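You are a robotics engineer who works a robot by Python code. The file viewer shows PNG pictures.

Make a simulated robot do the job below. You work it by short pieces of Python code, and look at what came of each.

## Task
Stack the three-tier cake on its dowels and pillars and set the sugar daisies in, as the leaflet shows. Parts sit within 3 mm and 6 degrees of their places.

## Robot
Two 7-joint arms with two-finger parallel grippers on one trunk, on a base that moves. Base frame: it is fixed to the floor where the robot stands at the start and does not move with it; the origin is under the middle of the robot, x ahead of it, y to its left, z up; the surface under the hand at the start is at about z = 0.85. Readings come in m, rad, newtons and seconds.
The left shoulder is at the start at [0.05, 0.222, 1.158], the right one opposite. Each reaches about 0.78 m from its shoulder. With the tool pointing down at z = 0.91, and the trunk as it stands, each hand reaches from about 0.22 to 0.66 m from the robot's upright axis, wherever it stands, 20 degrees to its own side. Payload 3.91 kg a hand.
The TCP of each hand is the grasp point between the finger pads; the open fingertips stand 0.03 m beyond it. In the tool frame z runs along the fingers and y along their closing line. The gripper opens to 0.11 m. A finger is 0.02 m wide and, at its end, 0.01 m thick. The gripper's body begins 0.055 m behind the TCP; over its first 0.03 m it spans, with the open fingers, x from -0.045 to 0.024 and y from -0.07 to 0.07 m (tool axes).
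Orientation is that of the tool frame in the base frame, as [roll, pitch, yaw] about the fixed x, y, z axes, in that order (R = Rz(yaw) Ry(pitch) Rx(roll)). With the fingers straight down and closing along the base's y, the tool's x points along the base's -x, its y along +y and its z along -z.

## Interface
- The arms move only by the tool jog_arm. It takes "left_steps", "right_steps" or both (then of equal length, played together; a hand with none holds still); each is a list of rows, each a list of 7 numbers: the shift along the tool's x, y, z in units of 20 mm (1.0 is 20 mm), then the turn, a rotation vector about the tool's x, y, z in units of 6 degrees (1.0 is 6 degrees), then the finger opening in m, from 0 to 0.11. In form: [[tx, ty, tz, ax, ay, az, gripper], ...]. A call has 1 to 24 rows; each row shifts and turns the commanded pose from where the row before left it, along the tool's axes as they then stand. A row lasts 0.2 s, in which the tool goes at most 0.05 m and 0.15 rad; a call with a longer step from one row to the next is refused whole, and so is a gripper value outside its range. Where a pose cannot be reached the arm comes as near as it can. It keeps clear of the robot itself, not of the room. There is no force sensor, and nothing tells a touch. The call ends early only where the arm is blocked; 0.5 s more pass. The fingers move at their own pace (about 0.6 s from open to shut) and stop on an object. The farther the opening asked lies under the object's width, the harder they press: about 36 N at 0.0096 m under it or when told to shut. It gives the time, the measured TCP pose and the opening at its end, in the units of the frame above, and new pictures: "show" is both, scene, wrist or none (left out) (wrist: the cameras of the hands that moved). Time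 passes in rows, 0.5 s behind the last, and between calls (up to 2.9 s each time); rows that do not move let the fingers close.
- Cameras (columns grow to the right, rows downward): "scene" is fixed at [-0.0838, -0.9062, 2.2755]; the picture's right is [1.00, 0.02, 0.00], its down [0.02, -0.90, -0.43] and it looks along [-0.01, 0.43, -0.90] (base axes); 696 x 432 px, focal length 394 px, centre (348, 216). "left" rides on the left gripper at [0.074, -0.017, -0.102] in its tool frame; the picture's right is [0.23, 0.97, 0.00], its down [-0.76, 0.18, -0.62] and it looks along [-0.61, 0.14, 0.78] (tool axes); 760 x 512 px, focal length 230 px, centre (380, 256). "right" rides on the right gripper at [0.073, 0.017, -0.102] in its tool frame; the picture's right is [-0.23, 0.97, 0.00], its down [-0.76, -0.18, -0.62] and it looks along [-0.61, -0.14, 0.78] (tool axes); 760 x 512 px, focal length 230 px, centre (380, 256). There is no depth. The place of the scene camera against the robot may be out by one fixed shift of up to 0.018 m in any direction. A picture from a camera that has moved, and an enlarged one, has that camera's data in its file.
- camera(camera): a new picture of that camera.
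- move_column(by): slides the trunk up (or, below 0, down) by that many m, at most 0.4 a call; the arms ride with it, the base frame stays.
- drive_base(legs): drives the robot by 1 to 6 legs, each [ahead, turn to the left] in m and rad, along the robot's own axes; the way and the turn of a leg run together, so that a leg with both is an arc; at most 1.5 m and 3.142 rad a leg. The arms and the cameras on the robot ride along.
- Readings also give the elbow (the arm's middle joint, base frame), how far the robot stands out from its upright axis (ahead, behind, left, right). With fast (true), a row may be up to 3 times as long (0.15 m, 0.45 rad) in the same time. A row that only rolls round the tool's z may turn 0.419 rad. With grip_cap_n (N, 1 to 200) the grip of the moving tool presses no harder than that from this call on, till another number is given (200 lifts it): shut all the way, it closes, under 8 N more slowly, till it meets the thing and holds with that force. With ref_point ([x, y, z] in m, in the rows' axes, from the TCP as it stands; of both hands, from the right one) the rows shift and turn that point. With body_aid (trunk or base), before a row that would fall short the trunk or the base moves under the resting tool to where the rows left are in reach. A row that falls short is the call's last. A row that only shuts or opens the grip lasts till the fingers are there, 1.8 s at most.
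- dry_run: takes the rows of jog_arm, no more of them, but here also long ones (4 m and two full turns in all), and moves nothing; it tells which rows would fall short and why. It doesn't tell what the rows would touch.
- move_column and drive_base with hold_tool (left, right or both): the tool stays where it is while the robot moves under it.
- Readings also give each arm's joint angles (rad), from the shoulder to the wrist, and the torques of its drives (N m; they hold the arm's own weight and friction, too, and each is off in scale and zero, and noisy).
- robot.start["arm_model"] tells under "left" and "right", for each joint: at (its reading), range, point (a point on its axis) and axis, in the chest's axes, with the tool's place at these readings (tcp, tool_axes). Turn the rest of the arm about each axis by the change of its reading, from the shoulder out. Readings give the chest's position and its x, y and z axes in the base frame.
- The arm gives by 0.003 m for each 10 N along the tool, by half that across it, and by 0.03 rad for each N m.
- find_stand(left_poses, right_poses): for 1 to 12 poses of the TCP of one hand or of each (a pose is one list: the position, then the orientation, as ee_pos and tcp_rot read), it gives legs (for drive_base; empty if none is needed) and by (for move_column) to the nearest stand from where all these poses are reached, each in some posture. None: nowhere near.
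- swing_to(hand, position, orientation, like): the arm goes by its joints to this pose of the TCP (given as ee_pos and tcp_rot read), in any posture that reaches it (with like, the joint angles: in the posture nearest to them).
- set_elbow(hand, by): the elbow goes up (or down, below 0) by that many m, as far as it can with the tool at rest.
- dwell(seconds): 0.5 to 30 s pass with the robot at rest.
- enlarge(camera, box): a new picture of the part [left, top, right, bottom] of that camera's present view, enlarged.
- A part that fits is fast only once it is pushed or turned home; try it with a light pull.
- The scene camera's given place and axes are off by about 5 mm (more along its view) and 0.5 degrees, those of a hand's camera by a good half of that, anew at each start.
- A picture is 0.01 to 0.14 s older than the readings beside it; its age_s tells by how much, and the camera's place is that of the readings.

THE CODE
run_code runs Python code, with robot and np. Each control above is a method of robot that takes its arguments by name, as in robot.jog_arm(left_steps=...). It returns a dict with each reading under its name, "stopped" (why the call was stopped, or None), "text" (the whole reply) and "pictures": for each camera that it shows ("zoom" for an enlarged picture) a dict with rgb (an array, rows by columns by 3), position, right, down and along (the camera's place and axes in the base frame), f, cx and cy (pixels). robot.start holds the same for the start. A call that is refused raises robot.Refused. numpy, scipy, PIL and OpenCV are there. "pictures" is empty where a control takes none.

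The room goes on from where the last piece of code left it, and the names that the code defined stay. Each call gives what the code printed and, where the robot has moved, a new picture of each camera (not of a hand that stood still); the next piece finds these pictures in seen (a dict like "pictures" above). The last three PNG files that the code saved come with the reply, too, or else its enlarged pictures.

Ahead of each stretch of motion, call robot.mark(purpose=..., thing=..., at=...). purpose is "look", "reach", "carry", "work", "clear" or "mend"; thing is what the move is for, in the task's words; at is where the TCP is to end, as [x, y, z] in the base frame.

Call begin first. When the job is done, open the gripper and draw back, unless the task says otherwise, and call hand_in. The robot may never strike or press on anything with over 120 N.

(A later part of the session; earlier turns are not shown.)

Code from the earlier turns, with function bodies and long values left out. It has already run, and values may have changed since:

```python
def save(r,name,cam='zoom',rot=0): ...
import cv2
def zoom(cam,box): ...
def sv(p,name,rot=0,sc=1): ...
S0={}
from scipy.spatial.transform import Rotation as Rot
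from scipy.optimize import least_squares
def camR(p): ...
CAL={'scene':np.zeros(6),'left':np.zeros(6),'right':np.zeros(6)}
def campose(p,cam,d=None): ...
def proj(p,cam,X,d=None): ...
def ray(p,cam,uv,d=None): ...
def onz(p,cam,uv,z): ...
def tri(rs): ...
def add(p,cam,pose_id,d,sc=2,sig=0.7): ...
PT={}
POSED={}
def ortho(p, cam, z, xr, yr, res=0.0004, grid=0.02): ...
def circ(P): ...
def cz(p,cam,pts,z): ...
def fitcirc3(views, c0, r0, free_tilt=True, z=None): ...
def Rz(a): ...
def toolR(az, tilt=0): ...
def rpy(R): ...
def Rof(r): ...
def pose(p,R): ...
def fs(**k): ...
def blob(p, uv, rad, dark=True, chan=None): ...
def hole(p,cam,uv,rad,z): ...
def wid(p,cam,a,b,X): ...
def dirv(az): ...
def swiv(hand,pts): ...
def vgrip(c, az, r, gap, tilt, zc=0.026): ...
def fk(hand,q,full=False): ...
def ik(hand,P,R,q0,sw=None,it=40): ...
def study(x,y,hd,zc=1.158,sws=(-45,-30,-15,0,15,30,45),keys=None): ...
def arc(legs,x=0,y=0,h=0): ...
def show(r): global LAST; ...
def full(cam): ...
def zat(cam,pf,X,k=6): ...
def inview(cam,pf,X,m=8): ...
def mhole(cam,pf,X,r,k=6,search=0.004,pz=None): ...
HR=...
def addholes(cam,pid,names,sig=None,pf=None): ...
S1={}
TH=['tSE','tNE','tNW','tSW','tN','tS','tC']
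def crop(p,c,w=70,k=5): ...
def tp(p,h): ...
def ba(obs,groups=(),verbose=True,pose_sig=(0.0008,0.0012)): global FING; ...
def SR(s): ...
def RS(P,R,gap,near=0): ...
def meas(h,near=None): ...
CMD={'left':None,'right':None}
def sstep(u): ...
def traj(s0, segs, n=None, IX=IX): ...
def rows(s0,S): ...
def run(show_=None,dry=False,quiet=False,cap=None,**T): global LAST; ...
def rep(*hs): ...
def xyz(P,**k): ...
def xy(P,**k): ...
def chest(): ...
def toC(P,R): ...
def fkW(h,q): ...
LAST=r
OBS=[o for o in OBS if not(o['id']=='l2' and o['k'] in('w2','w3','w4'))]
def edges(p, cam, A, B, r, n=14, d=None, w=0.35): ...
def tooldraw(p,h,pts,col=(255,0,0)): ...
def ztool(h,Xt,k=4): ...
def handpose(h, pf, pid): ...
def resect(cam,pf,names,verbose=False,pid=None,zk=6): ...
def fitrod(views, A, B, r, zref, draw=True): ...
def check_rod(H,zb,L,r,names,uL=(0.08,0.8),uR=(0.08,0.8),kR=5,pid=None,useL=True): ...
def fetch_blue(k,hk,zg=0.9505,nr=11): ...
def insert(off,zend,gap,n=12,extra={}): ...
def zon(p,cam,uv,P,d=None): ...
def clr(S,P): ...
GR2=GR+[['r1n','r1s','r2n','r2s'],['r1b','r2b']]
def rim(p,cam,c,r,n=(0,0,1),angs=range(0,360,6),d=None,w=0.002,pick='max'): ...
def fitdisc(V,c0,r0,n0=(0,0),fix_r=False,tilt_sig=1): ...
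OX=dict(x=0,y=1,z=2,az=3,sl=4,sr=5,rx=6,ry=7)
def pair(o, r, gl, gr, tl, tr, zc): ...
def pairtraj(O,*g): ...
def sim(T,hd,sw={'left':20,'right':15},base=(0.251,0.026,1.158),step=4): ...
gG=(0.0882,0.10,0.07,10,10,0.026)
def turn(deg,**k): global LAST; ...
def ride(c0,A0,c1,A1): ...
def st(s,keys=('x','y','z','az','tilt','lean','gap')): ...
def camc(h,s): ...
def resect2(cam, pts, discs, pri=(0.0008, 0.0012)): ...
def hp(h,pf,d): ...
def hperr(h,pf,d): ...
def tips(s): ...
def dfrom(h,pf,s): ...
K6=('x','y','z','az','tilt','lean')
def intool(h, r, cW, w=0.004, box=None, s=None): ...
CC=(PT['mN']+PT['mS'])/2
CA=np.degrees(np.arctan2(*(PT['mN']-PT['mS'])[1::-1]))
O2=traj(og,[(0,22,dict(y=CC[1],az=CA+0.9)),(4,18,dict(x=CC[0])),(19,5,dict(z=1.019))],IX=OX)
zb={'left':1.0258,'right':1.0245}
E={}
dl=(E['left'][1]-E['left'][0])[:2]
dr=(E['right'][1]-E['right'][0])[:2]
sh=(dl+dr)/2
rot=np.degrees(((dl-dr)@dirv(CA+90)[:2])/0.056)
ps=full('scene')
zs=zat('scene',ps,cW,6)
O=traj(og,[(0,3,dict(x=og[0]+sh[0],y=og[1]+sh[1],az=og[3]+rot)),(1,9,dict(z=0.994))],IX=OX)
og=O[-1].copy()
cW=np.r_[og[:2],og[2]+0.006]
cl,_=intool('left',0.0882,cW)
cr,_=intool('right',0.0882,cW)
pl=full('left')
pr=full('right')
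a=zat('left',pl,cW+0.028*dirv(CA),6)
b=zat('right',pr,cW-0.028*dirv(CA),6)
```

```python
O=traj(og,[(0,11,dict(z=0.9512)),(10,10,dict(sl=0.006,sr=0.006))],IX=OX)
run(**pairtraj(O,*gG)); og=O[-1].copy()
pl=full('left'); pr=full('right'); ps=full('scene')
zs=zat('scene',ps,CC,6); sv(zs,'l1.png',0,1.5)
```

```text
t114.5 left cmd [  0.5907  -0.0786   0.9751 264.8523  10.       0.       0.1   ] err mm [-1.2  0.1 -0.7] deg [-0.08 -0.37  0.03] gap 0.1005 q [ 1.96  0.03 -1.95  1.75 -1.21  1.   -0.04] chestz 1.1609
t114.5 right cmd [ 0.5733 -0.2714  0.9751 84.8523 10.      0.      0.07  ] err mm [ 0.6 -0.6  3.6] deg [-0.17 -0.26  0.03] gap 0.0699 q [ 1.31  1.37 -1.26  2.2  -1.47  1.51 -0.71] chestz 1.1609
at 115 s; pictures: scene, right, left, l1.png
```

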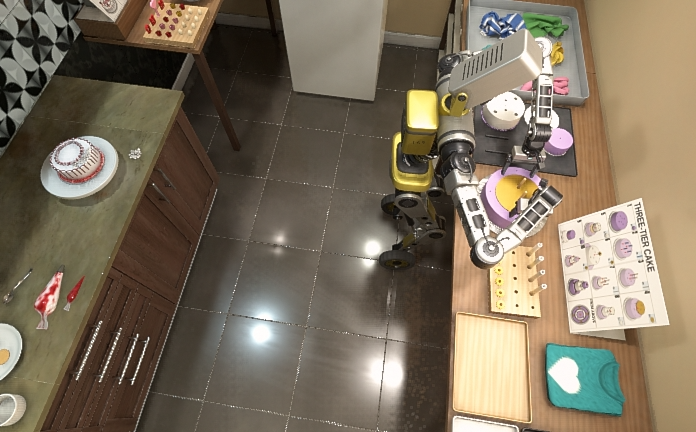

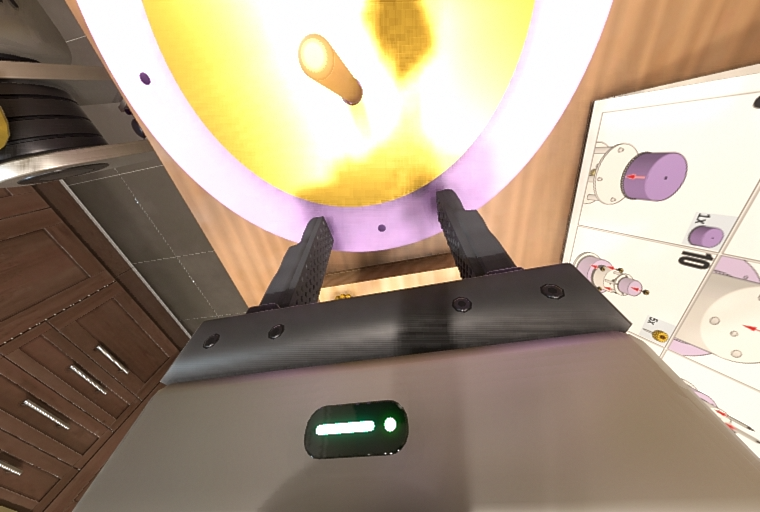

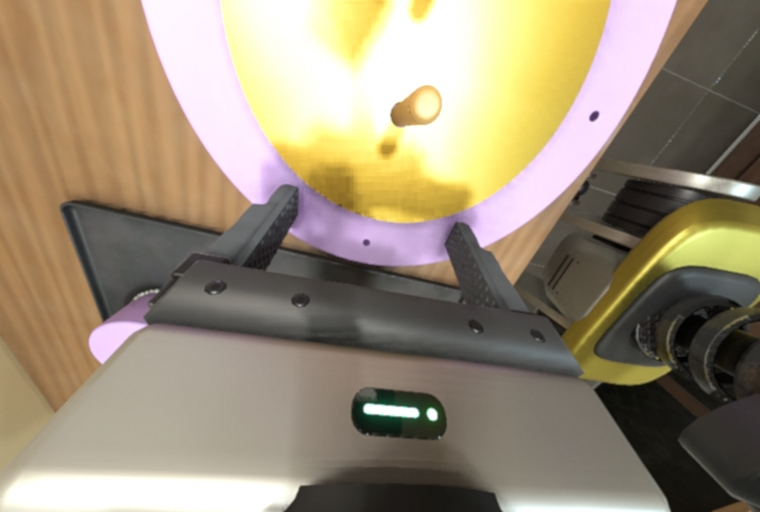

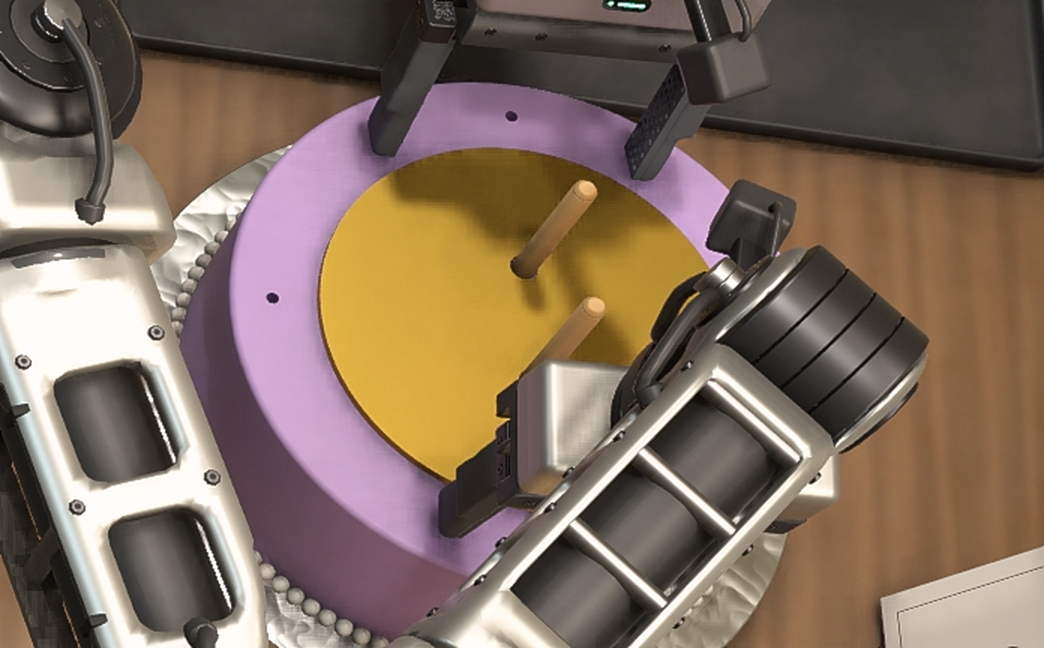

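```python
for k in ('hN','hW'):
    p,uv,Xc,rr,e=mhole('scene',ps,PT[k],HR[k]); print(k,(Xc-PT[k])*1e3)
gt=np.r_[CC[:2],CC[2]+0.004]
def handfix(h,pf,names,discs=(),k=5):
    pts=[]
    for nm in names:
        if not inview(h,pf,PT[nm],10): continue
        try: p,uv,Xc,rr,e=mhole(h,pf,PT[nm],HR[nm],k=k,search=0.003)
        except Exception: continue
        if e<0.0004 and abs(rr-HR[nm])<0.0005: pts.append((p,PT[nm],uv))
    d=resect2(h,pts,list(discs)); print('  holes',len(pts)); return d,hperr(h,pf,d)
zl=zoom('left',[110,0,700,397]); zr=zoom('right',[60,0,640,390]); up=np.array([0,0,1.])
dL,sL=handfix('left',pl,['hN','hW','hE']); dR,sR=handfix('right',pr,['hS','hW','hE'])
V=[ray(zl,'left',uv,dL) for uv in rim(zl,'left',gt,0.0882,angs=range(-30,200,4),d=dL)]+[ray(zr,'right',uv,dR) for uv in rim(zr,'right',gt,0.0882,angs=range(150,380,4),d=dR)]+[ray(zs,'scene',uv) for uv in rim(zs,'scene',gt,0.0882,angs=range(20,130,4))]
print(fitdisc(V,gt,0.0882),CC)
# white tier wall radius from the scene silhouettes
V=[]
for p,cam,pid in [(S1['sc'],'scene',None),(S0['scD'],'scene',None),(S1['L2'],'left','l1'),(S0['R5'],'right','r0'),(S0['L6'],'left','l0')]:
    d=CAL[cam]+(POSED[pid] if pid else 0); o,_=campose(p,cam,d); az=np.degrees(np.arctan2(*(PT['tC']-o)[1::-1]))
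    V+=[ray(p,cam,uv,d) for uv in rim(p,cam,PT['tC']-[0,0,0.001],0.083,angs=np.arange(az-80,az+80,4),d=d,w=0.003)]
R_=[np.linalg.norm((o+v*(0.921-o[2])/v[2]-PT['tC'])[:2]) for o,v in V]; print(np.percentile(R_,[20,50,80]))
for p,cam,pid,uvs in [(S0['R5'],'right','r0',[(900,170),(1100,275)]),(S1['L2'],'left','l1',[(940,895),(1040,920)]),(S1['sc'],'scene',None,[(645,358),(675,298)])]:
    for uv in uvs:
        o,v=ray(p,cam,np.array(uv)/2,CAL[cam]+(POSED[pid] if pid else 0)); nn=np.cross(v,up); print(abs((PT['tC']-o)@nn)/np.linalg.norm(nn))
sv(a,'l1.png',0,0.2)
```

```text
hN [0.0012 0.0053 0.    ]
hW [-0.0303 -0.0186  0.    ]
left d [-0.4975 -0.1849 -0.0094  0.1564 -0.28    0.6165] med 0.1965734522803229 4
  holes 2
left true-cmd [ 0.55  0.01 -1.29 -0.02 -0.21 -0.04]
right d [ 1.5824 -0.6126  0.2284 -0.0118  0.1378  1.3021] med 0.24529243123514075 4
  holes 2
right true-cmd [ 0.39  0.05  3.   -0.12 -0.37  0.09]
(array([ 0.5833, -0.1707,  0.9449,  0.0881,  0.0022, -0.0017]), 125, 122) [ 0.5835 -0.1699  0.9407]
[0.0828 0.0831 0.0835]
0.08402208439029041
0.084816289228793
0.08347585211839884
0.08309927484941215
0.08374343674888476
0.08124960666253482
at 115 s; pictures: l1.png
```

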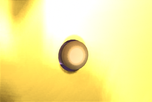

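```python
def absorb(h,s=None):
    m=meas(h); n=CMD[h].copy()
    if s is None: n[:3]=m[:3]; n[3:6]=m[3:6]
    else: n[:3]=0.65*s[:3]+0.35*m[:3]; n[3:6]=0.4*s[3:6]+0.6*m[3:6]
    CMD[h]=n
absorb('left',sL); absorb('right',sR)
WC=PT['tC'].copy(); WA=np.degrees(np.arctan2(*(PT['tN']-PT['tS'])[1::-1])); print(WC,WA)
gW=(0.084,0.10,0.08,13,13,0.0297)
ow=np.array([WC[0],WC[1],0.895,WA,0.006,0.006,0,0]); P_=pair(ow,*gW); print(P_)
T={}
for h in ('left','right'):
    s=P_[h]; T[h]=traj(CMD[h],[(0,7,dict(z=1.06)),(3,15,st(s,('x','y','az','tilt','lean','gap'))),(15,9,dict(z=s[2]))])
print(np.round(T['left'][:,1:3],3).T, np.round(T['right'][:,1:3],3).T)
if run(dry=True,**T):
    robot.mark(purpose='reach',thing='white tier',at=P_['right'][:3].tolist()); run(**T)
```

```text
[0.6139 0.2872 0.9227] 81.55343802654642
{'left': array([  0.627 ,   0.3758,   0.9217, 261.5534,  13.    ,   0.    ,   0.1   ]), 'right': array([ 0.5998,  0.1923,  0.9217, 81.5534, 13.    ,  0.    ,  0.08  ])}
[[-0.079 -0.079 -0.079 -0.074 -0.059 -0.035 -0.003  0.035  0.078  0.125  0.172  0.219  0.262  0.301  0.332  0.356  0.371  0.376  0.376  0.376  0.376  0.376
   0.376  0.376]
 [ 0.978  0.99   1.007  1.027  1.044  1.056  1.06   1.06   1.06   1.06   1.06   1.06   1.06   1.06   1.06   1.056  1.044  1.025  1.003  0.979  0.956  0.938
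   0.926  0.922]] [[-0.272 -0.272 -0.272 -0.267 -0.252 -0.227 -0.195 -0.156 -0.111 -0.064 -0.015  0.032  0.076  0.116  0.148  0.172  0.187  0.192  0.192  0.192  0.192  0.192
   0.192  0.192]
 [ 0.982  0.994  1.01   1.028  1.045  1.056  1.06   1.06   1.06   1.06   1.06   1.06   1.06   1.06   1.06   1.056  1.044  1.025  1.003  0.979  0.956  0.938
   0.926  0.922]]
dry 24 every row is in reach
t119.8 left cmd [  0.627    0.3758   0.9217 261.5534  13.       0.       0.1   ] err mm [-1.   0.6  0.1] deg [ 0.18  0.06 -0.09] gap 0.1005 q [ 1.9   1.47 -2.09  1.92 -1.39  1.3  -1.26] chestz 1.1583
t119.8 right cmd [ 0.5998  0.1923  0.9217 81.5534 13.      0.      0.08  ] err mm [-2.5 -1.1 -0.5] deg [ 0.26  0.01 -0.21] gap 0.0798 q [ 1.45 -0.18 -1.63  1.46 -1.73  1.3   0.18] chestz 1.1583
at 120 s; pictures: scene, right, left
```

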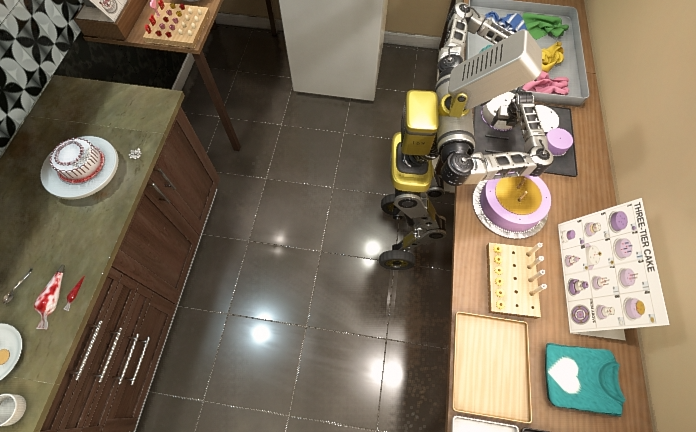

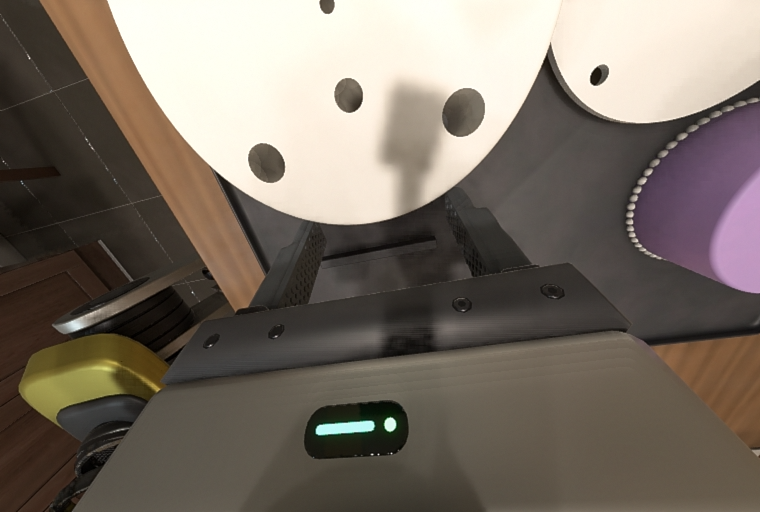

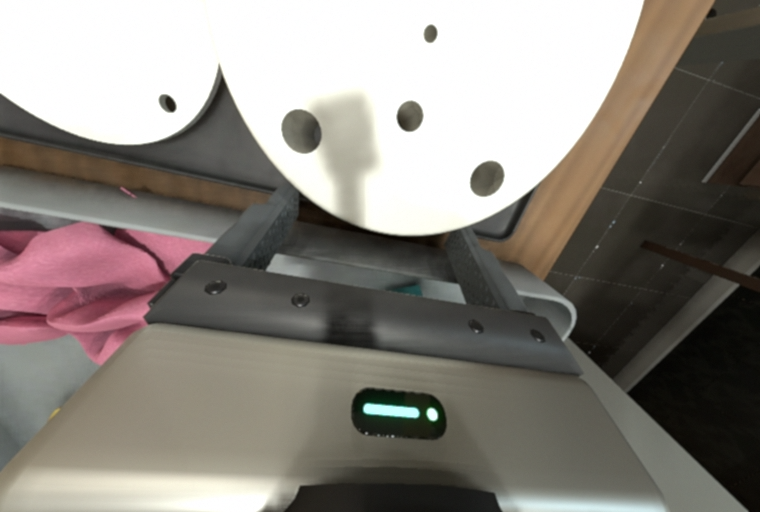

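```python
def mhole(cam,pf,X,r,k=6,search=0.004,pz=None,d=None):
    p=pz or zat(cam,pf,X,k); X=np.array(X,float)
    # level patch of the picture, then ring matching and an edge fit
    res=0.0001 if cam!='scene' else 0.0002; half=r+search+0.002; n=int(half/res); ax=np.arange(-n,n+1)*res; GX,GY=np.meshgrid(ax,ax)
    uv=proj(p,cam,np.c_[X[0]+GX.ravel(),X[1]+GY.ravel(),np.full(GX.size,X[2])],d)-0.5
    g=cv2.remap(p['rgb'].astype('f4').mean(2),uv[:,0].reshape(GX.shape).astype('f4'),uv[:,1].reshape(GX.shape).astype('f4'),cv2.INTER_LINEAR,borderMode=cv2.BORDER_REPLICATE)
    m=int((r+0.0012)/res); RR=np.hypot(*np.meshgrid(*[np.arange(-m,m+1)*res]*2)); o_=((RR>r+0.0002)&(RR<r+0.0011)); i_=((RR<r-0.0002)&(RR>r-0.0011))
    sc_=cv2.matchTemplate(g,(o_/o_.sum()-i_/i_.sum()).astype('f4'),cv2.TM_CCORR); iy,ix=np.unravel_index(sc_.argmax(),sc_.shape)
    c=np.r_[X[0]+ax[ix+m],X[1]+ax[iy+m],X[2]]
    U=rim(p,cam,c,r,angs=range(0,360,8),d=d,w=0.0008 if cam!='scene' else 0.0018)
    P=np.array([(lambda o,v:o+v*(X[2]-o[2])/v[2])(*ray(p,cam,u_,d)) for u_ in U])[:,:2]
    s=least_squares(lambda x:(np.linalg.norm(P-x[:2],axis=1)-x[2])/0.00007,np.r_[c[:2],r],loss='cauchy',x_scale=0.001)
    e=np.percentile(np.r_[np.abs(s.fun)*0.00007,np.full(45-len(P),0.001)],75); Xc=np.r_[s.x[:2],X[2]]
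    return p,proj(p,cam,Xc,d),Xc,s.x[2],e
pl=full('left'); pr=full('right')
addholes('left','l4',['tNE','tNW','tN','tC','w1'],pf=pl,sig=0.8); addholes('right','r11',['tSE','tSW','tS','w3'],pf=pr,sig=0.8)
sd=ba(OBS,GR2)
sL=hperr('left',pl,CAL['left']+POSED['l4']); sR=hperr('right',pr,CAL['right']+POSED['r11'])
WC=PT['tC'].copy(); WA=np.degrees(np.arctan2(*(PT['tN']-PT['tS'])[1::-1])); print(WC,WA)
for k in TH: print(k,np.round((PT[k]-WC)@Rz(WA)*1e3,2))
for s in (sL,sR): print(np.linalg.norm((tips(s)[:2]-WC)[:,:2],axis=1),tips(s)[:2,2])
sv(a,'l1.png',0,0.2)
```

```text
left tNE [-1.6  1.2] r 8.56 e 0.03 
left tNW [-0.7  0.9] r 8.56 e 0.03 
left tN [-1.2  1.2] r 5.89 e 0.02 
left tC [-1.2  1.5] r 2.74 e 0.01 
left w1 [-1.9  1.4] r 4.88 e 0.02 
right tSE [-1.5  0.4] r 8.67 e 0.03 
right tSW [-1.7  0.5] r 8.67 e 0.03 
right tS [-1.5  0.5] r 5.97 e 0.02 
right w3 [-1.   0.5] r 4.96 e 0.02 
scene [ 0.0104  0.007   0.001   0.0027  0.0088 -0.0006] sd [0.0013 0.0011 0.0016 0.0006 0.0008 0.0008]
left [ 0.0013  0.0017 -0.0004 -0.0015  0.0014 -0.0045] sd [0.0002 0.0004 0.0006 0.0009 0.0008 0.0008]
right [-0.0011  0.0006  0.0024 -0.0011  0.0012  0.0006] sd [0.0001 0.0003 0.0006 0.0006 0.0007 0.0007]
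rms 0.42392779291651955 bad []
fing [0.0097 0.0555 0.03  ] [-0.  -0.3 -0.  -0.1 -0.3 -0.1 -0.1 -0.2  0.1  0.1 -0.2  0.8  0.1  0.3 -0.1 -0.1]
left true-cmd [-0.13  1.48 -0.81  0.14 -0.11 -0.11]
right true-cmd [-1.89  0.33 -0.79  0.2   0.09 -0.11]
[0.6133 0.2876 0.9227] 81.62114421233056
tSE [-44.63 -44.63  -0.  ]
tNE [ 44.54 -44.58   0.01]
tNW [44.58 44.57  0.01]
tSW [-44.6   44.58   0.01]
tN [28.   -0.    0.02]
tS [-28.04  -0.     0.  ]
tC [0. 0. 0.]
[0.0899 0.0894] [0.8938 0.894 ]
[0.09   0.0886] [0.8939 0.894 ]
at 120 s; pictures: l1.png
```

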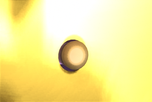

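```python
absorb('left',sL); absorb('right',sR)
def wrench(h,dt):
    c,A=chest(); p,R,pts,axs=fk(h,LAST[h+'_joint angles'],True); J=np.vstack([np.cross(axs,p-pts).T,axs.T])
    F=np.linalg.lstsq(np.vstack([J.T,np.diag([0,0,0,.3,.3,.3])]),np.r_[dt,np.zeros(6)],rcond=None)[0]; return A@F[:3]
tq0={h:np.array(LAST[h+'_joint torques']) for h in CMD}
ow=np.array([WC[0],WC[1],0.895,WA,-0.0045,-0.0045,0,0]); pre=pair([*ow[:4],0.002,0.002],*gW); sq=pair(ow,*gW)
T={h:traj(CMD[h],[(0,3,st(pre[h],K6)),(2,6,st(sq[h],K6))],n=9) for h in CMD}
run(**T); print({h:wrench(h,np.array(LAST[h+'_joint torques'])-tq0[h]) for h in CMD})
robot.mark(purpose='carry',thing='white tier',at=pair([CC[0],CC[1],0.987,CA,0,0],*gW)['right'][:3].tolist())
O=traj(ow,[(0,7,dict(z=0.915))],IX=OX); run(**pairtraj(O,*gW)); ow=O[-1].copy(); print({h:wrench(h,np.array(LAST[h+'_joint torques'])-tq0[h]) for h in CMD})
TB={k:(PT[k]-WC)@Rz(WA) for k in TH}
def bodyfit(BODY,c0,az0,views,static={},tilt_sig=0.02,verbose=True):
    # views: cam -> list of hole names on the moving part; static: cam -> fixed landmarks
    ob=[]; PF={}
    for cam in set(views)|set(static):
        pf=PF[cam]=full(cam)
        for k in list(views.get(cam,[]))+list(static.get(cam,[])):
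            mv=k in views.get(cam,[]); X=c0+Rz(az0)@BODY[k] if mv else PT[k]
            if not inview(cam,pf,X,12): continue
            try: p,uv,Xc,rr,e=mhole(cam,pf,X,HR[k],k=6 if cam=='scene' else 5,search=0.006 if mv else 0.003)
            except Exception: continue
            if e<(0.00025 if cam=='scene' else 0.00012) and abs(rr-HR[k])<0.0006: ob.append((cam,k,mv,p,uv))
    hs=[h for h in ('left','right') if h in PF]
    def res(x):
        R=Rot.from_rotvec([x[3],x[4],0]).as_matrix()@Rz(az0+np.degrees(x[5])); r=[]
        for cam,k,mv,p,uv in ob:
            d=CAL[cam]+(x[6+6*hs.index(cam):12+6*hs.index(cam)] if cam!='scene' else 0)
            r.append((proj(p,cam,x[:3]+R@BODY[k] if mv else PT[k],d)-uv)/(0.2 if cam=='scene' else 0.7))
        return np.r_[np.ravel(r),x[6:]/np.tile([.0008]*3+[.0012]*3,len(hs)),x[3:5]/tilt_sig]
    s=least_squares(res,np.r_[c0,np.zeros(3+6*len(hs))],x_scale=0.001,loss='soft_l1',f_scale=2); x=s.x; sd=np.sqrt(np.diag(np.linalg.inv(s.jac.T@s.jac)))
    print([(c[0],k) for c,k,*_ in ob]); print('centre',x[:3],'+-',sd[:3]*1e3,'tilt deg',np.degrees(x[3:5]),'+-',np.degrees(sd[3:5]),'az',az0+np.degrees(x[5]),'rms %.2f'%np.sqrt((s.fun[:2*len(ob)]**2).mean()))
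    S={h:hperr(h,PF[h],CAL[h]+x[6+6*i:12+6*i]) for i,h in enumerate(hs)}
    return x[:3],x[3:5],az0+np.degrees(x[5]),S
HR.update(tSE=.0086,tNE=.0086,tNW=.0086,tSW=.0086,w1=.0048,w2=.0048,w3=.0048,w4=.0048,tC=.0027)
bf=bodyfit(TB,WC+[0,0,0.02],WA,{'left':TH,'right':TH,'scene':TH},{'left':['w1','w2'],'right':['w3','w4']})
sv(a,'l1.png',0,0.2)
```

```text
t121.7 left cmd [  0.6248   0.3658   0.9217 261.6211  13.       0.       0.1   ] err mm [0.1 2.2 0.9] deg [ 0.35 -0.62 -0.03] gap 0.101 q [ 1.89  1.46 -2.09  1.95 -1.4   1.3  -1.22] chestz 1.1583
t121.7 right cmd [ 0.6009  0.2031  0.9217 81.6211 13.     -0.      0.08  ] err mm [-0.5 -3.2  1. ] deg [ 0.03 -0.74 -0.09] gap 0.0801 q [ 1.45 -0.22 -1.62  1.4  -1.71  1.31  0.16] chestz 1.1583
{'left': array([-1.957 , -9.0645, -0.4298]), 'right': array([ 4.4208, 17.8907,  1.0634])}
t123.6 left cmd [  0.6248   0.3658   0.9417 261.6211  13.       0.       0.1   ] err mm [-0.2  2.4 -1.2] deg [ 0.46 -0.62 -0.15] gap 0.1013 q [ 1.92  1.47 -2.05  1.96 -1.39  1.36 -1.21] chestz 1.1582
t123.6 right cmd [ 0.6009  0.2031  0.9417 81.6211 13.     -0.      0.08  ] err mm [-0.7 -3.5 -2.9] deg [ 0.08 -0.62  0.09] gap 0.0805 q [ 1.48 -0.22 -1.6   1.41 -1.69  1.34  0.16] chestz 1.1582
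{'left': array([ 0.6435, -5.7293,  1.7527]), 'right': array([ 3.685 , 11.3   ,  7.8663])}
[('l', 'tNE'), ('l', 'tNW'), ('l', 'tN'), ('l', 'tC'), ('l', 'w1'), ('l', 'w2'), ('r', 'tSE'), ('r', 'tSW'), ('r', 'tS'), ('r', 'tC'), ('r', 'w3'), ('r', 'w4'), ('s', 'tN')]
centre [0.6137 0.288  0.9398] +- [0.1117 0.125  0.1959] tilt deg [ 0.349  -0.0021] +- [0.176 0.147] az 81.66307772572837 rms 0.21
left true-cmd [ 0.43  3.29 -1.76  0.45 -0.66 -0.2 ]
right true-cmd [ 0.28 -1.91 -2.85 -0.04 -0.67  0.22]
at 124 s; pictures: scene, right, left, l1.png
```

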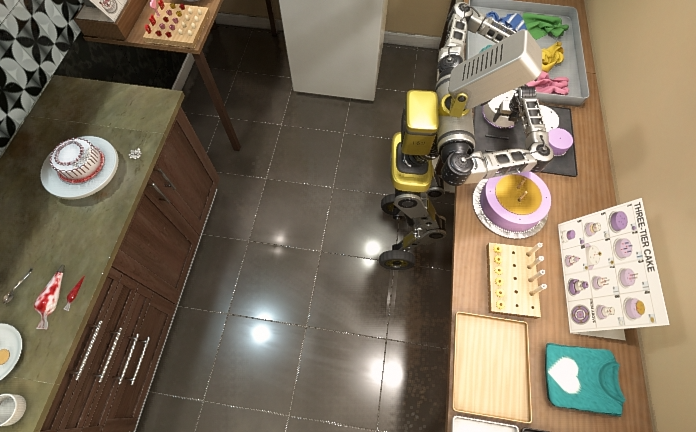

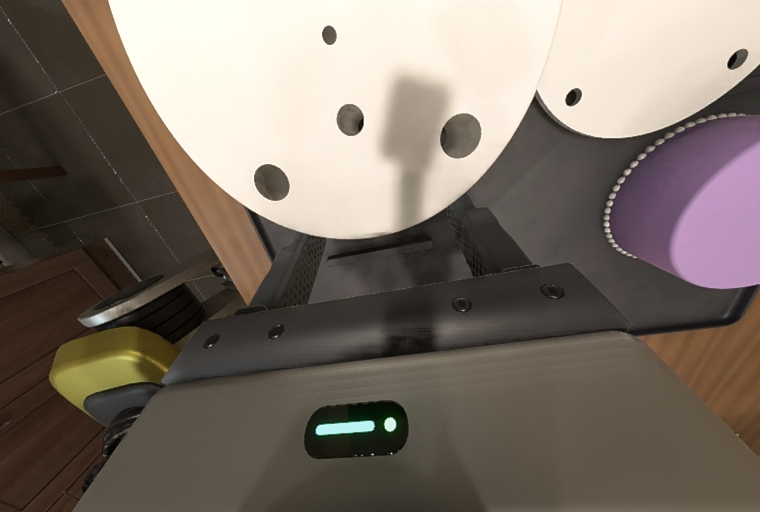

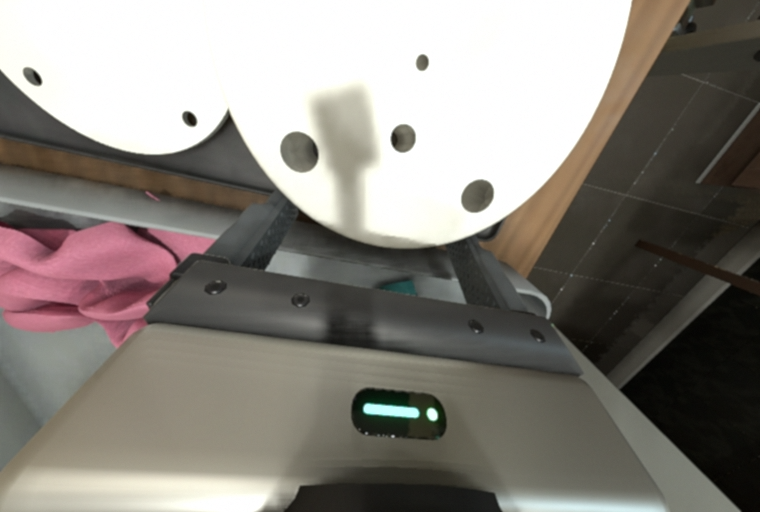

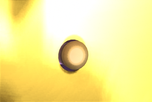

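```python
O1=traj(ow,[(0,3,dict(sl=-0.0058,sr=-0.0058)),(1,21,dict(z=1.078)),(8,16,dict(y=0.15,x=0.615))],IX=OX)
O2=traj(O1[-1],[(0,23,dict(y=CC[1],az=CA)),(4,19,dict(x=CC[0])),(19,5,dict(z=1.068))],IX=OX)
if run(dry=True,**pairtraj(np.vstack([O1,O2]),*gW)):
    run(**pairtraj(O1,*gW)); ow=O1[-1].copy()
    bf=bodyfit(TB,np.r_[ow[:2],ow[2]+0.0248],ow[3],{'left':TH,'right':TH,'scene':TH},{'left':['w1','w2'],'right':['w3','w4','top','hN','hE','hW']})
sv(a,'l1.png',0,0.2)
```

```text
dry 48 every row is in reach
t128.7 left cmd [  0.6263   0.2269   1.1047 261.6211  13.       0.       0.1   ] err mm [-0.2  3.2 -0.9] deg [ 0.63 -0.85 -0.32] gap 0.1014 q [ 2.2   1.09 -1.86  2.02 -1.05  1.54 -0.74] chestz 1.1591
t128.7 right cmd [ 0.6027  0.0668  1.1047 81.6211 13.     -0.      0.08  ] err mm [-0.7 -3.5 -2.9] deg [-0.03 -1.2   0.09] gap 0.0804 q [ 1.71  0.2  -1.28  1.78 -1.4   1.64  0.15] chestz 1.1591
[('l', 'tNE'), ('l', 'tNW'), ('l', 'tN'), ('l', 'tC'), ('l', 'w2'), ('r', 'tSE'), ('r', 'tSW'), ('r', 'tS'), ('r', 'tC'), ('r', 'hN'), ('s', 'tNW'), ('s', 'tSW'), ('s', 'tN')]
centre [0.6153 0.1507 1.1032] +- [0.1283 0.1866 0.2161] tilt deg [ 0.1296 -0.0789] +- [0.1155 0.1235] az 81.70127173665682 rms 0.28
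left true-cmd [ 0.27  4.52 -1.35  0.67 -0.9  -0.28]
right true-cmd [ 0.13 -2.7  -1.89  0.02 -1.03  0.19]
at 129 s; pictures: scene, right, left, l1.png
```

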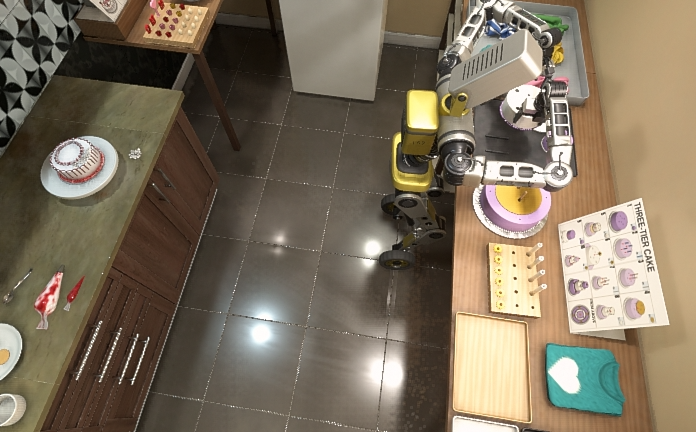

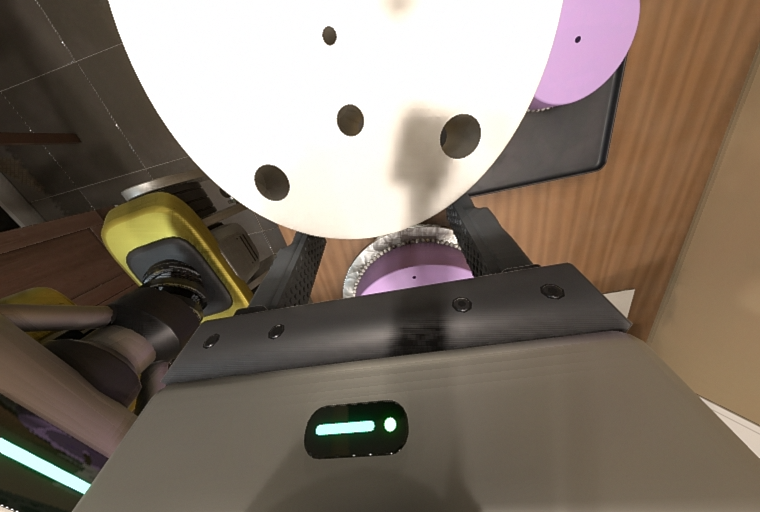

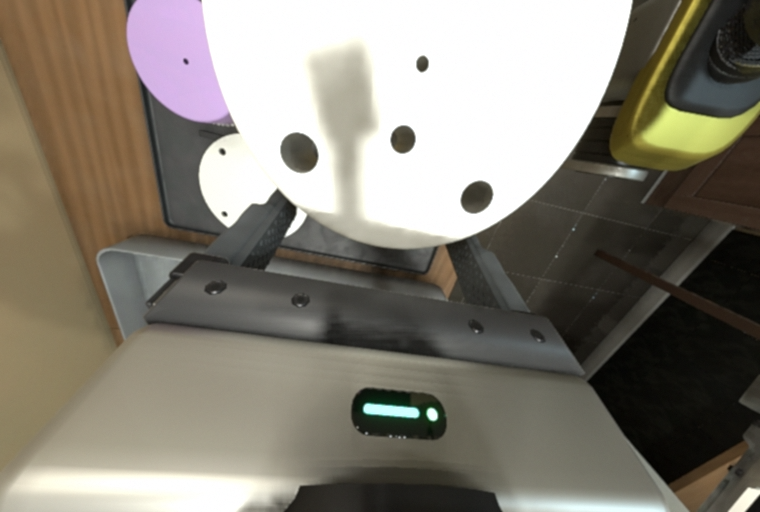

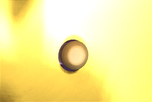

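```python
O2=traj(ow,[(0,23,dict(y=CC[1]-0.0007,az=CA-0.08)),(4,19,dict(x=CC[0]-0.0003)),(19,5,dict(z=1.066))],IX=OX)
run(**pairtraj(O2,*gW)); ow=O2[-1].copy()
bf=bodyfit(TB,np.r_[ow[:2],ow[2]+0.025],ow[3],{'left':TH,'right':TH,'scene':TH},{'left':['w1','w2','w3','w4','top'],'right':[]})
ps=full('scene'); zs=zat('scene',ps,bf[0]-[0,0,0.07],5); sv(zs,'l1.png',0,1.5)
print('offset',(bf[0]-CC)*1e3,bf[2]-CA)
```

```text
t134.0 left cmd [  0.5923  -0.0935   1.0927 263.2525  13.       0.       0.1   ] err mm [ 0.2  3.5 -2.7] deg [ 0.32 -1.03 -0.44] gap 0.1014 q [ 2.13  0.07 -1.76  1.64 -0.98  1.21 -0.17] chestz 1.1577
t134.0 right cmd [ 0.5733 -0.2542  1.0927 83.2525 13.      0.      0.08  ] err mm [-0.9 -3.7 -0.7] deg [-0.23 -1.03  0.38] gap 0.0803 q [ 1.48  1.26 -1.02  2.13 -1.21  1.81 -0.56] chestz 1.1577
[('l', 'tNE'), ('l', 'tNW'), ('l', 'tN'), ('l', 'tC'), ('r', 'tSE'), ('r', 'tSW'), ('r', 'tS'), ('r', 'tC'), ('s', 'tNE'), ('s', 'tNW'), ('s', 'tSW'), ('s', 'tN'), ('s', 'tC')]
centre [ 0.5831 -0.17    1.0904] +- [0.2614 0.3046 0.4738] tilt deg [-0.2263 -0.5446] +- [0.1219 0.1045] az 83.00421888595865 rms 0.22
left true-cmd [ 0.59  4.07 -1.84  0.37 -1.04 -0.43]
right true-cmd [-0.03 -3.04 -1.51 -0.14 -1.05  0.28]
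offset [ -0.309   -0.1094 149.7134] -0.32830574266193935
at 134 s; pictures: scene, right, left, l1.png
```

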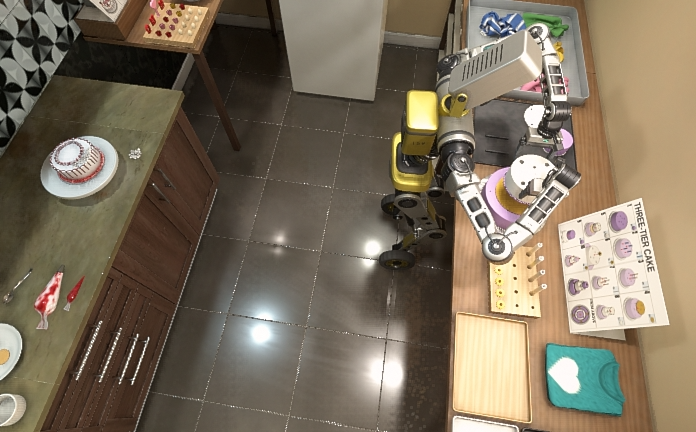

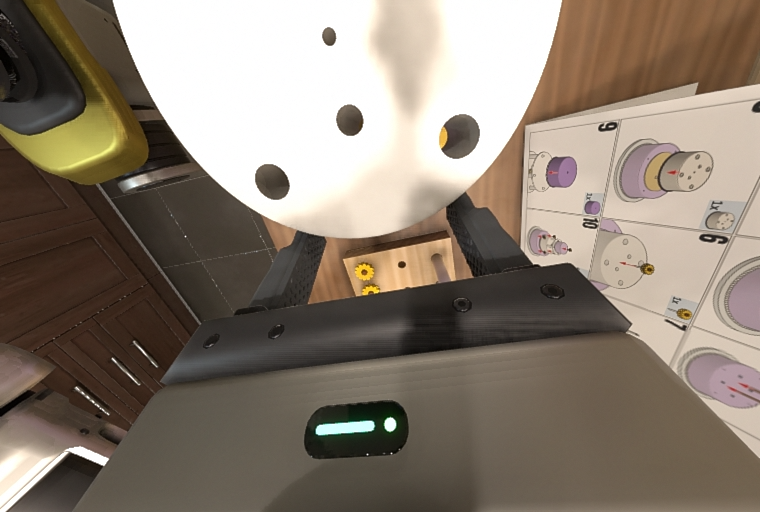

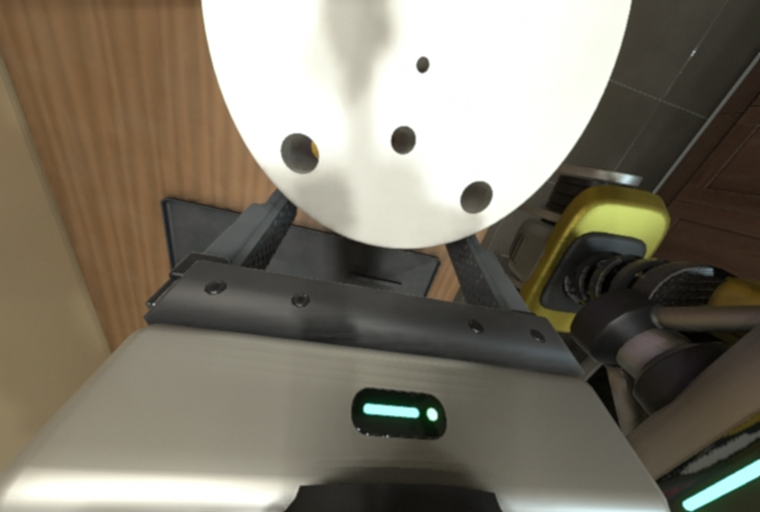

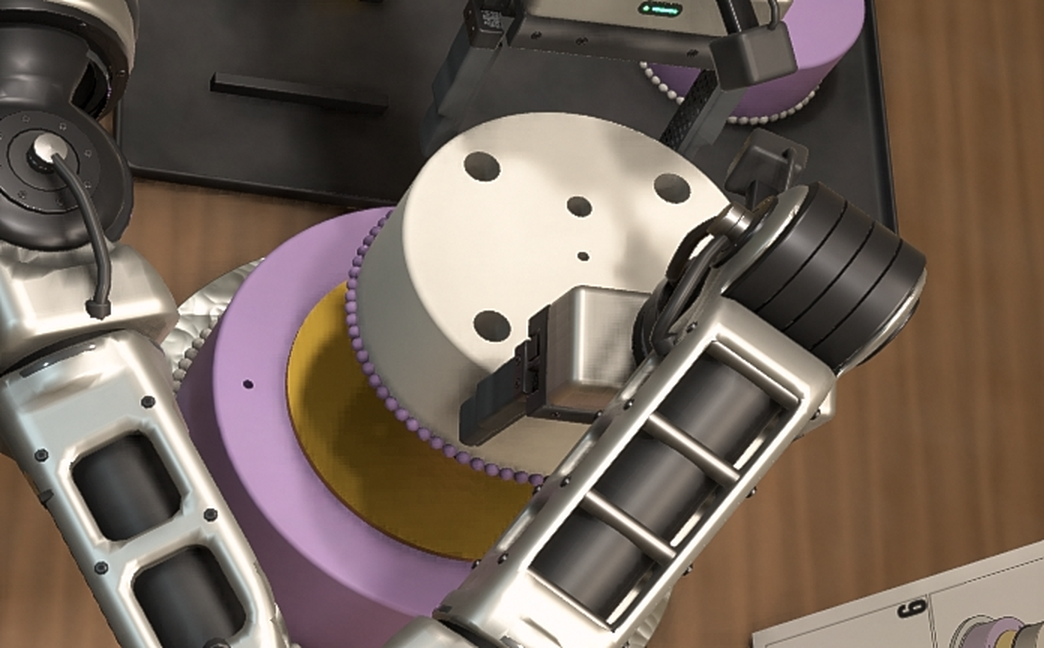

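```python
O=traj(ow,[(0,3,dict(x=ow[0]+0.0001,y=ow[1]+0.0001,az=ow[3]+0.3,rx=0.2,ry=0.5)),(1,10,dict(z=1.04))],IX=OX)
run(**pairtraj(O,*gW)); ow=O[-1].copy(); print({h:wrench(h,np.array(LAST[h+'_joint torques'])-tq0[h]) for h in CMD})
bf=bodyfit(TB,np.r_[ow[:2],ow[2]+0.0245],ow[3],{'left':TH,'right':TH,'scene':TH},{})
print('offset',(bf[0]-CC)*1e3,bf[2]-CA)
pl=full('left'); pr=full('right')
a=zat('left',pl,bf[0]+0.028*dirv(CA),6); b=zat('right',pr,bf[0]-0.028*dirv(CA),6); sv(np.hstack([a['rgb'],b['rgb']]),'l1.png')
```

```text
t136.3 left cmd [  0.5922  -0.0934   1.0669 263.6708  12.8569  -0.5327   0.1   ] err mm [-1.2  2.9 -1.4] deg [ 0.42 -1.    0.1 ] gap 0.1014 q [ 2.09  0.06 -1.79  1.67 -1.02  1.16 -0.14] chestz 1.1577
t136.3 right cmd [ 0.574  -0.2542  1.0665 83.431  13.142   0.5333  0.08  ] err mm [-0.9 -4.4 -0.5] deg [-0.18 -0.94  0.07] gap 0.0803 q [ 1.42  1.3  -1.04  2.15 -1.25  1.74 -0.59] chestz 1.1577
{'left': array([ 3.395 ,  0.3018, 10.7752]), 'right': array([ 6.1614,  4.4178, -2.9404])}
[('s', 'tNE'), ('s', 'tNW'), ('s', 'tSW'), ('s', 'tN'), ('s', 'tC'), ('l', 'tNE'), ('l', 'tNW'), ('l', 'tN'), ('l', 'tC'), ('r', 'tSE'), ('r', 'tSW'), ('r', 'tS'), ('r', 'tC')]
centre [ 0.5831 -0.1707  1.065 ] +- [0.251  0.2911 0.4627] tilt deg [-0.1705 -0.3894] +- [0.1236 0.106 ] az 83.38238557420306 rms 0.19
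left true-cmd [ 0.06  3.35 -1.35  0.37 -1.02 -0.06]
right true-cmd [-0.2  -3.86 -0.61 -0.04 -0.92  0.07]
offset [ -0.3604  -0.767  124.3193] 0.04986094558246634
at 136 s; pictures: scene, right, left, l1.png
```

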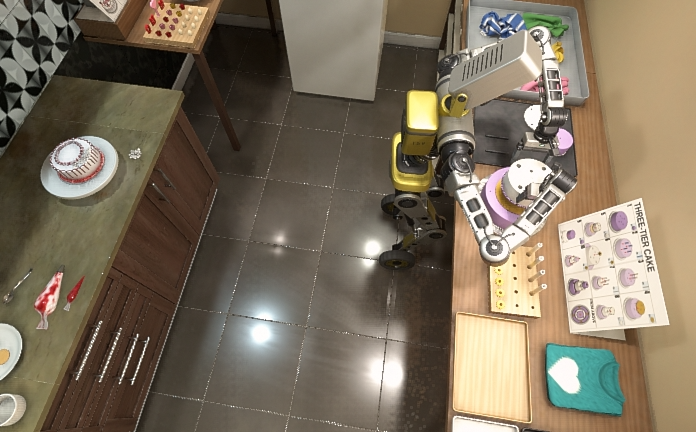

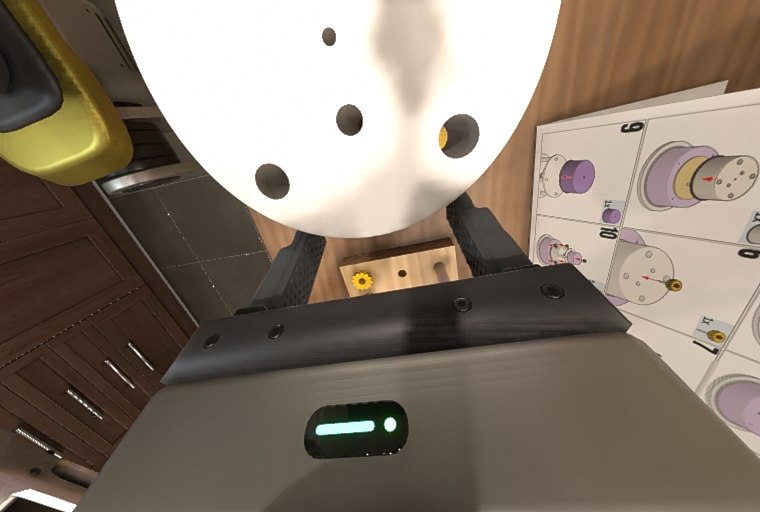

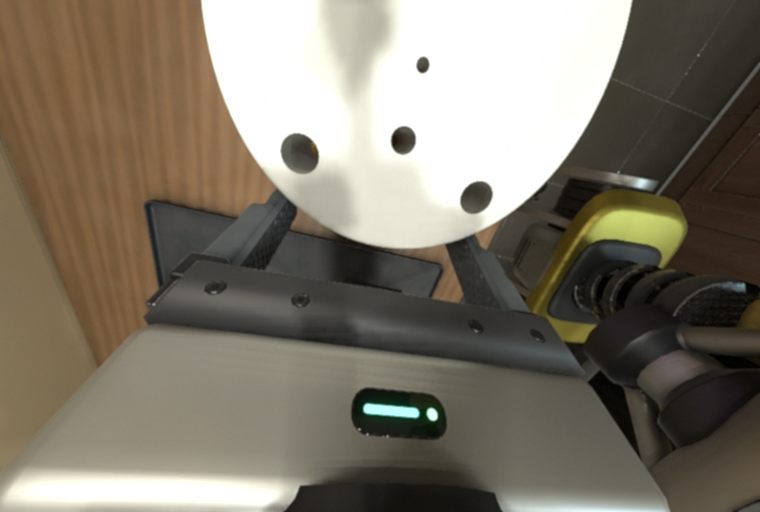

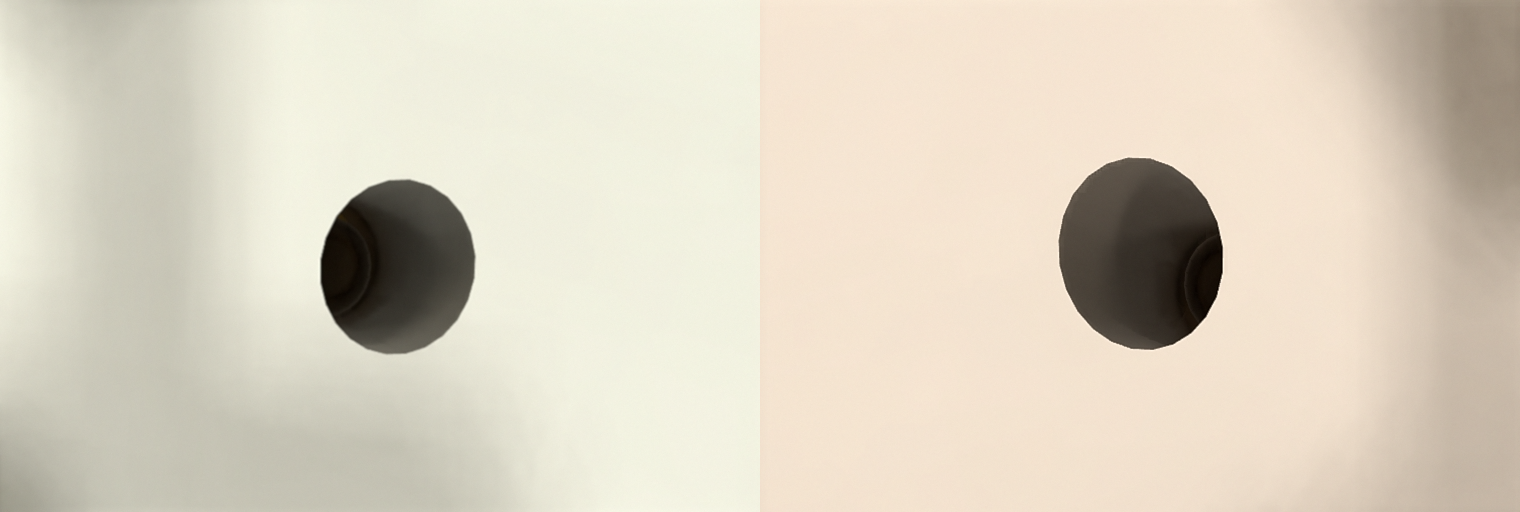

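```python
O=traj(ow,[(0,4,dict(y=ow[1]+0.0006,x=ow[0]+0.0002,ry=0.8)),(0,15,dict(z=0.9877)),(16,7,dict(sl=0.007,sr=0.007))],IX=OX)
run(**pairtraj(O,*gW)); ow=O[-1].copy()
bf=bodyfit(TB,np.r_[CC[:2],1.0146],CA,{'left':TH,'right':TH,'scene':TH},{})
print('offset',(bf[0]-CC)*1e3,bf[2]-CA)
ps=full('scene'); zs=zat('scene',ps,bf[0]-[0,0,0.04],6); sv(zs,'l1.png',0,1.5)
for k in ('hW',):
    p,uv,Xc,rr,e=mhole('scene',ps,PT[k],HR[k]); print(k,(Xc-PT[k])*1e3)
```

```text
t141.2 left cmd [  0.594   -0.0801   1.0146 263.739   12.8898  -0.8385   0.1   ] err mm [-1.7 -1.4 -0.6] deg [-0.23  0.06  0.  ] gap 0.1005 q [ 2.02  0.08 -1.88  1.74 -1.1   1.03 -0.13] chestz 1.1587
t141.2 right cmd [ 0.5729 -0.2663  1.0142 83.3616 13.1075  0.8393  0.08  ] err mm [-0.6 -0.6 -0.3] deg [-0.17  0.07  0.11] gap 0.0797 q [ 1.28  1.37 -1.1   2.18 -1.35  1.59 -0.68] chestz 1.1587
[('s', 'tNE'), ('s', 'tNW'), ('s', 'tSW'), ('s', 'tN'), ('s', 'tS'), ('s', 'tC'), ('l', 'tNE'), ('l', 'tNW'), ('l', 'tN'), ('l', 'tC'), ('r', 'tSE'), ('r', 'tSW'), ('r', 'tS')]
centre [ 0.5834 -0.1698  1.0152] +- [0.2345 0.2696 0.4483] tilt deg [ 0.0368 -0.0149] +- [0.1206 0.1122] az 83.27318212700283 rms 0.21
left true-cmd [-1.01 -0.5   0.47 -0.21  0.05 -0.1 ]
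right true-cmd [ 0.29  0.99 -0.52 -0.19  0.18  0.19]
offset [-0.0777  0.1172 74.4918] -0.05934250161776333
hW [-0.0324 -0.0352  0.    ]
at 141 s; pictures: scene, right, left, l1.png
```

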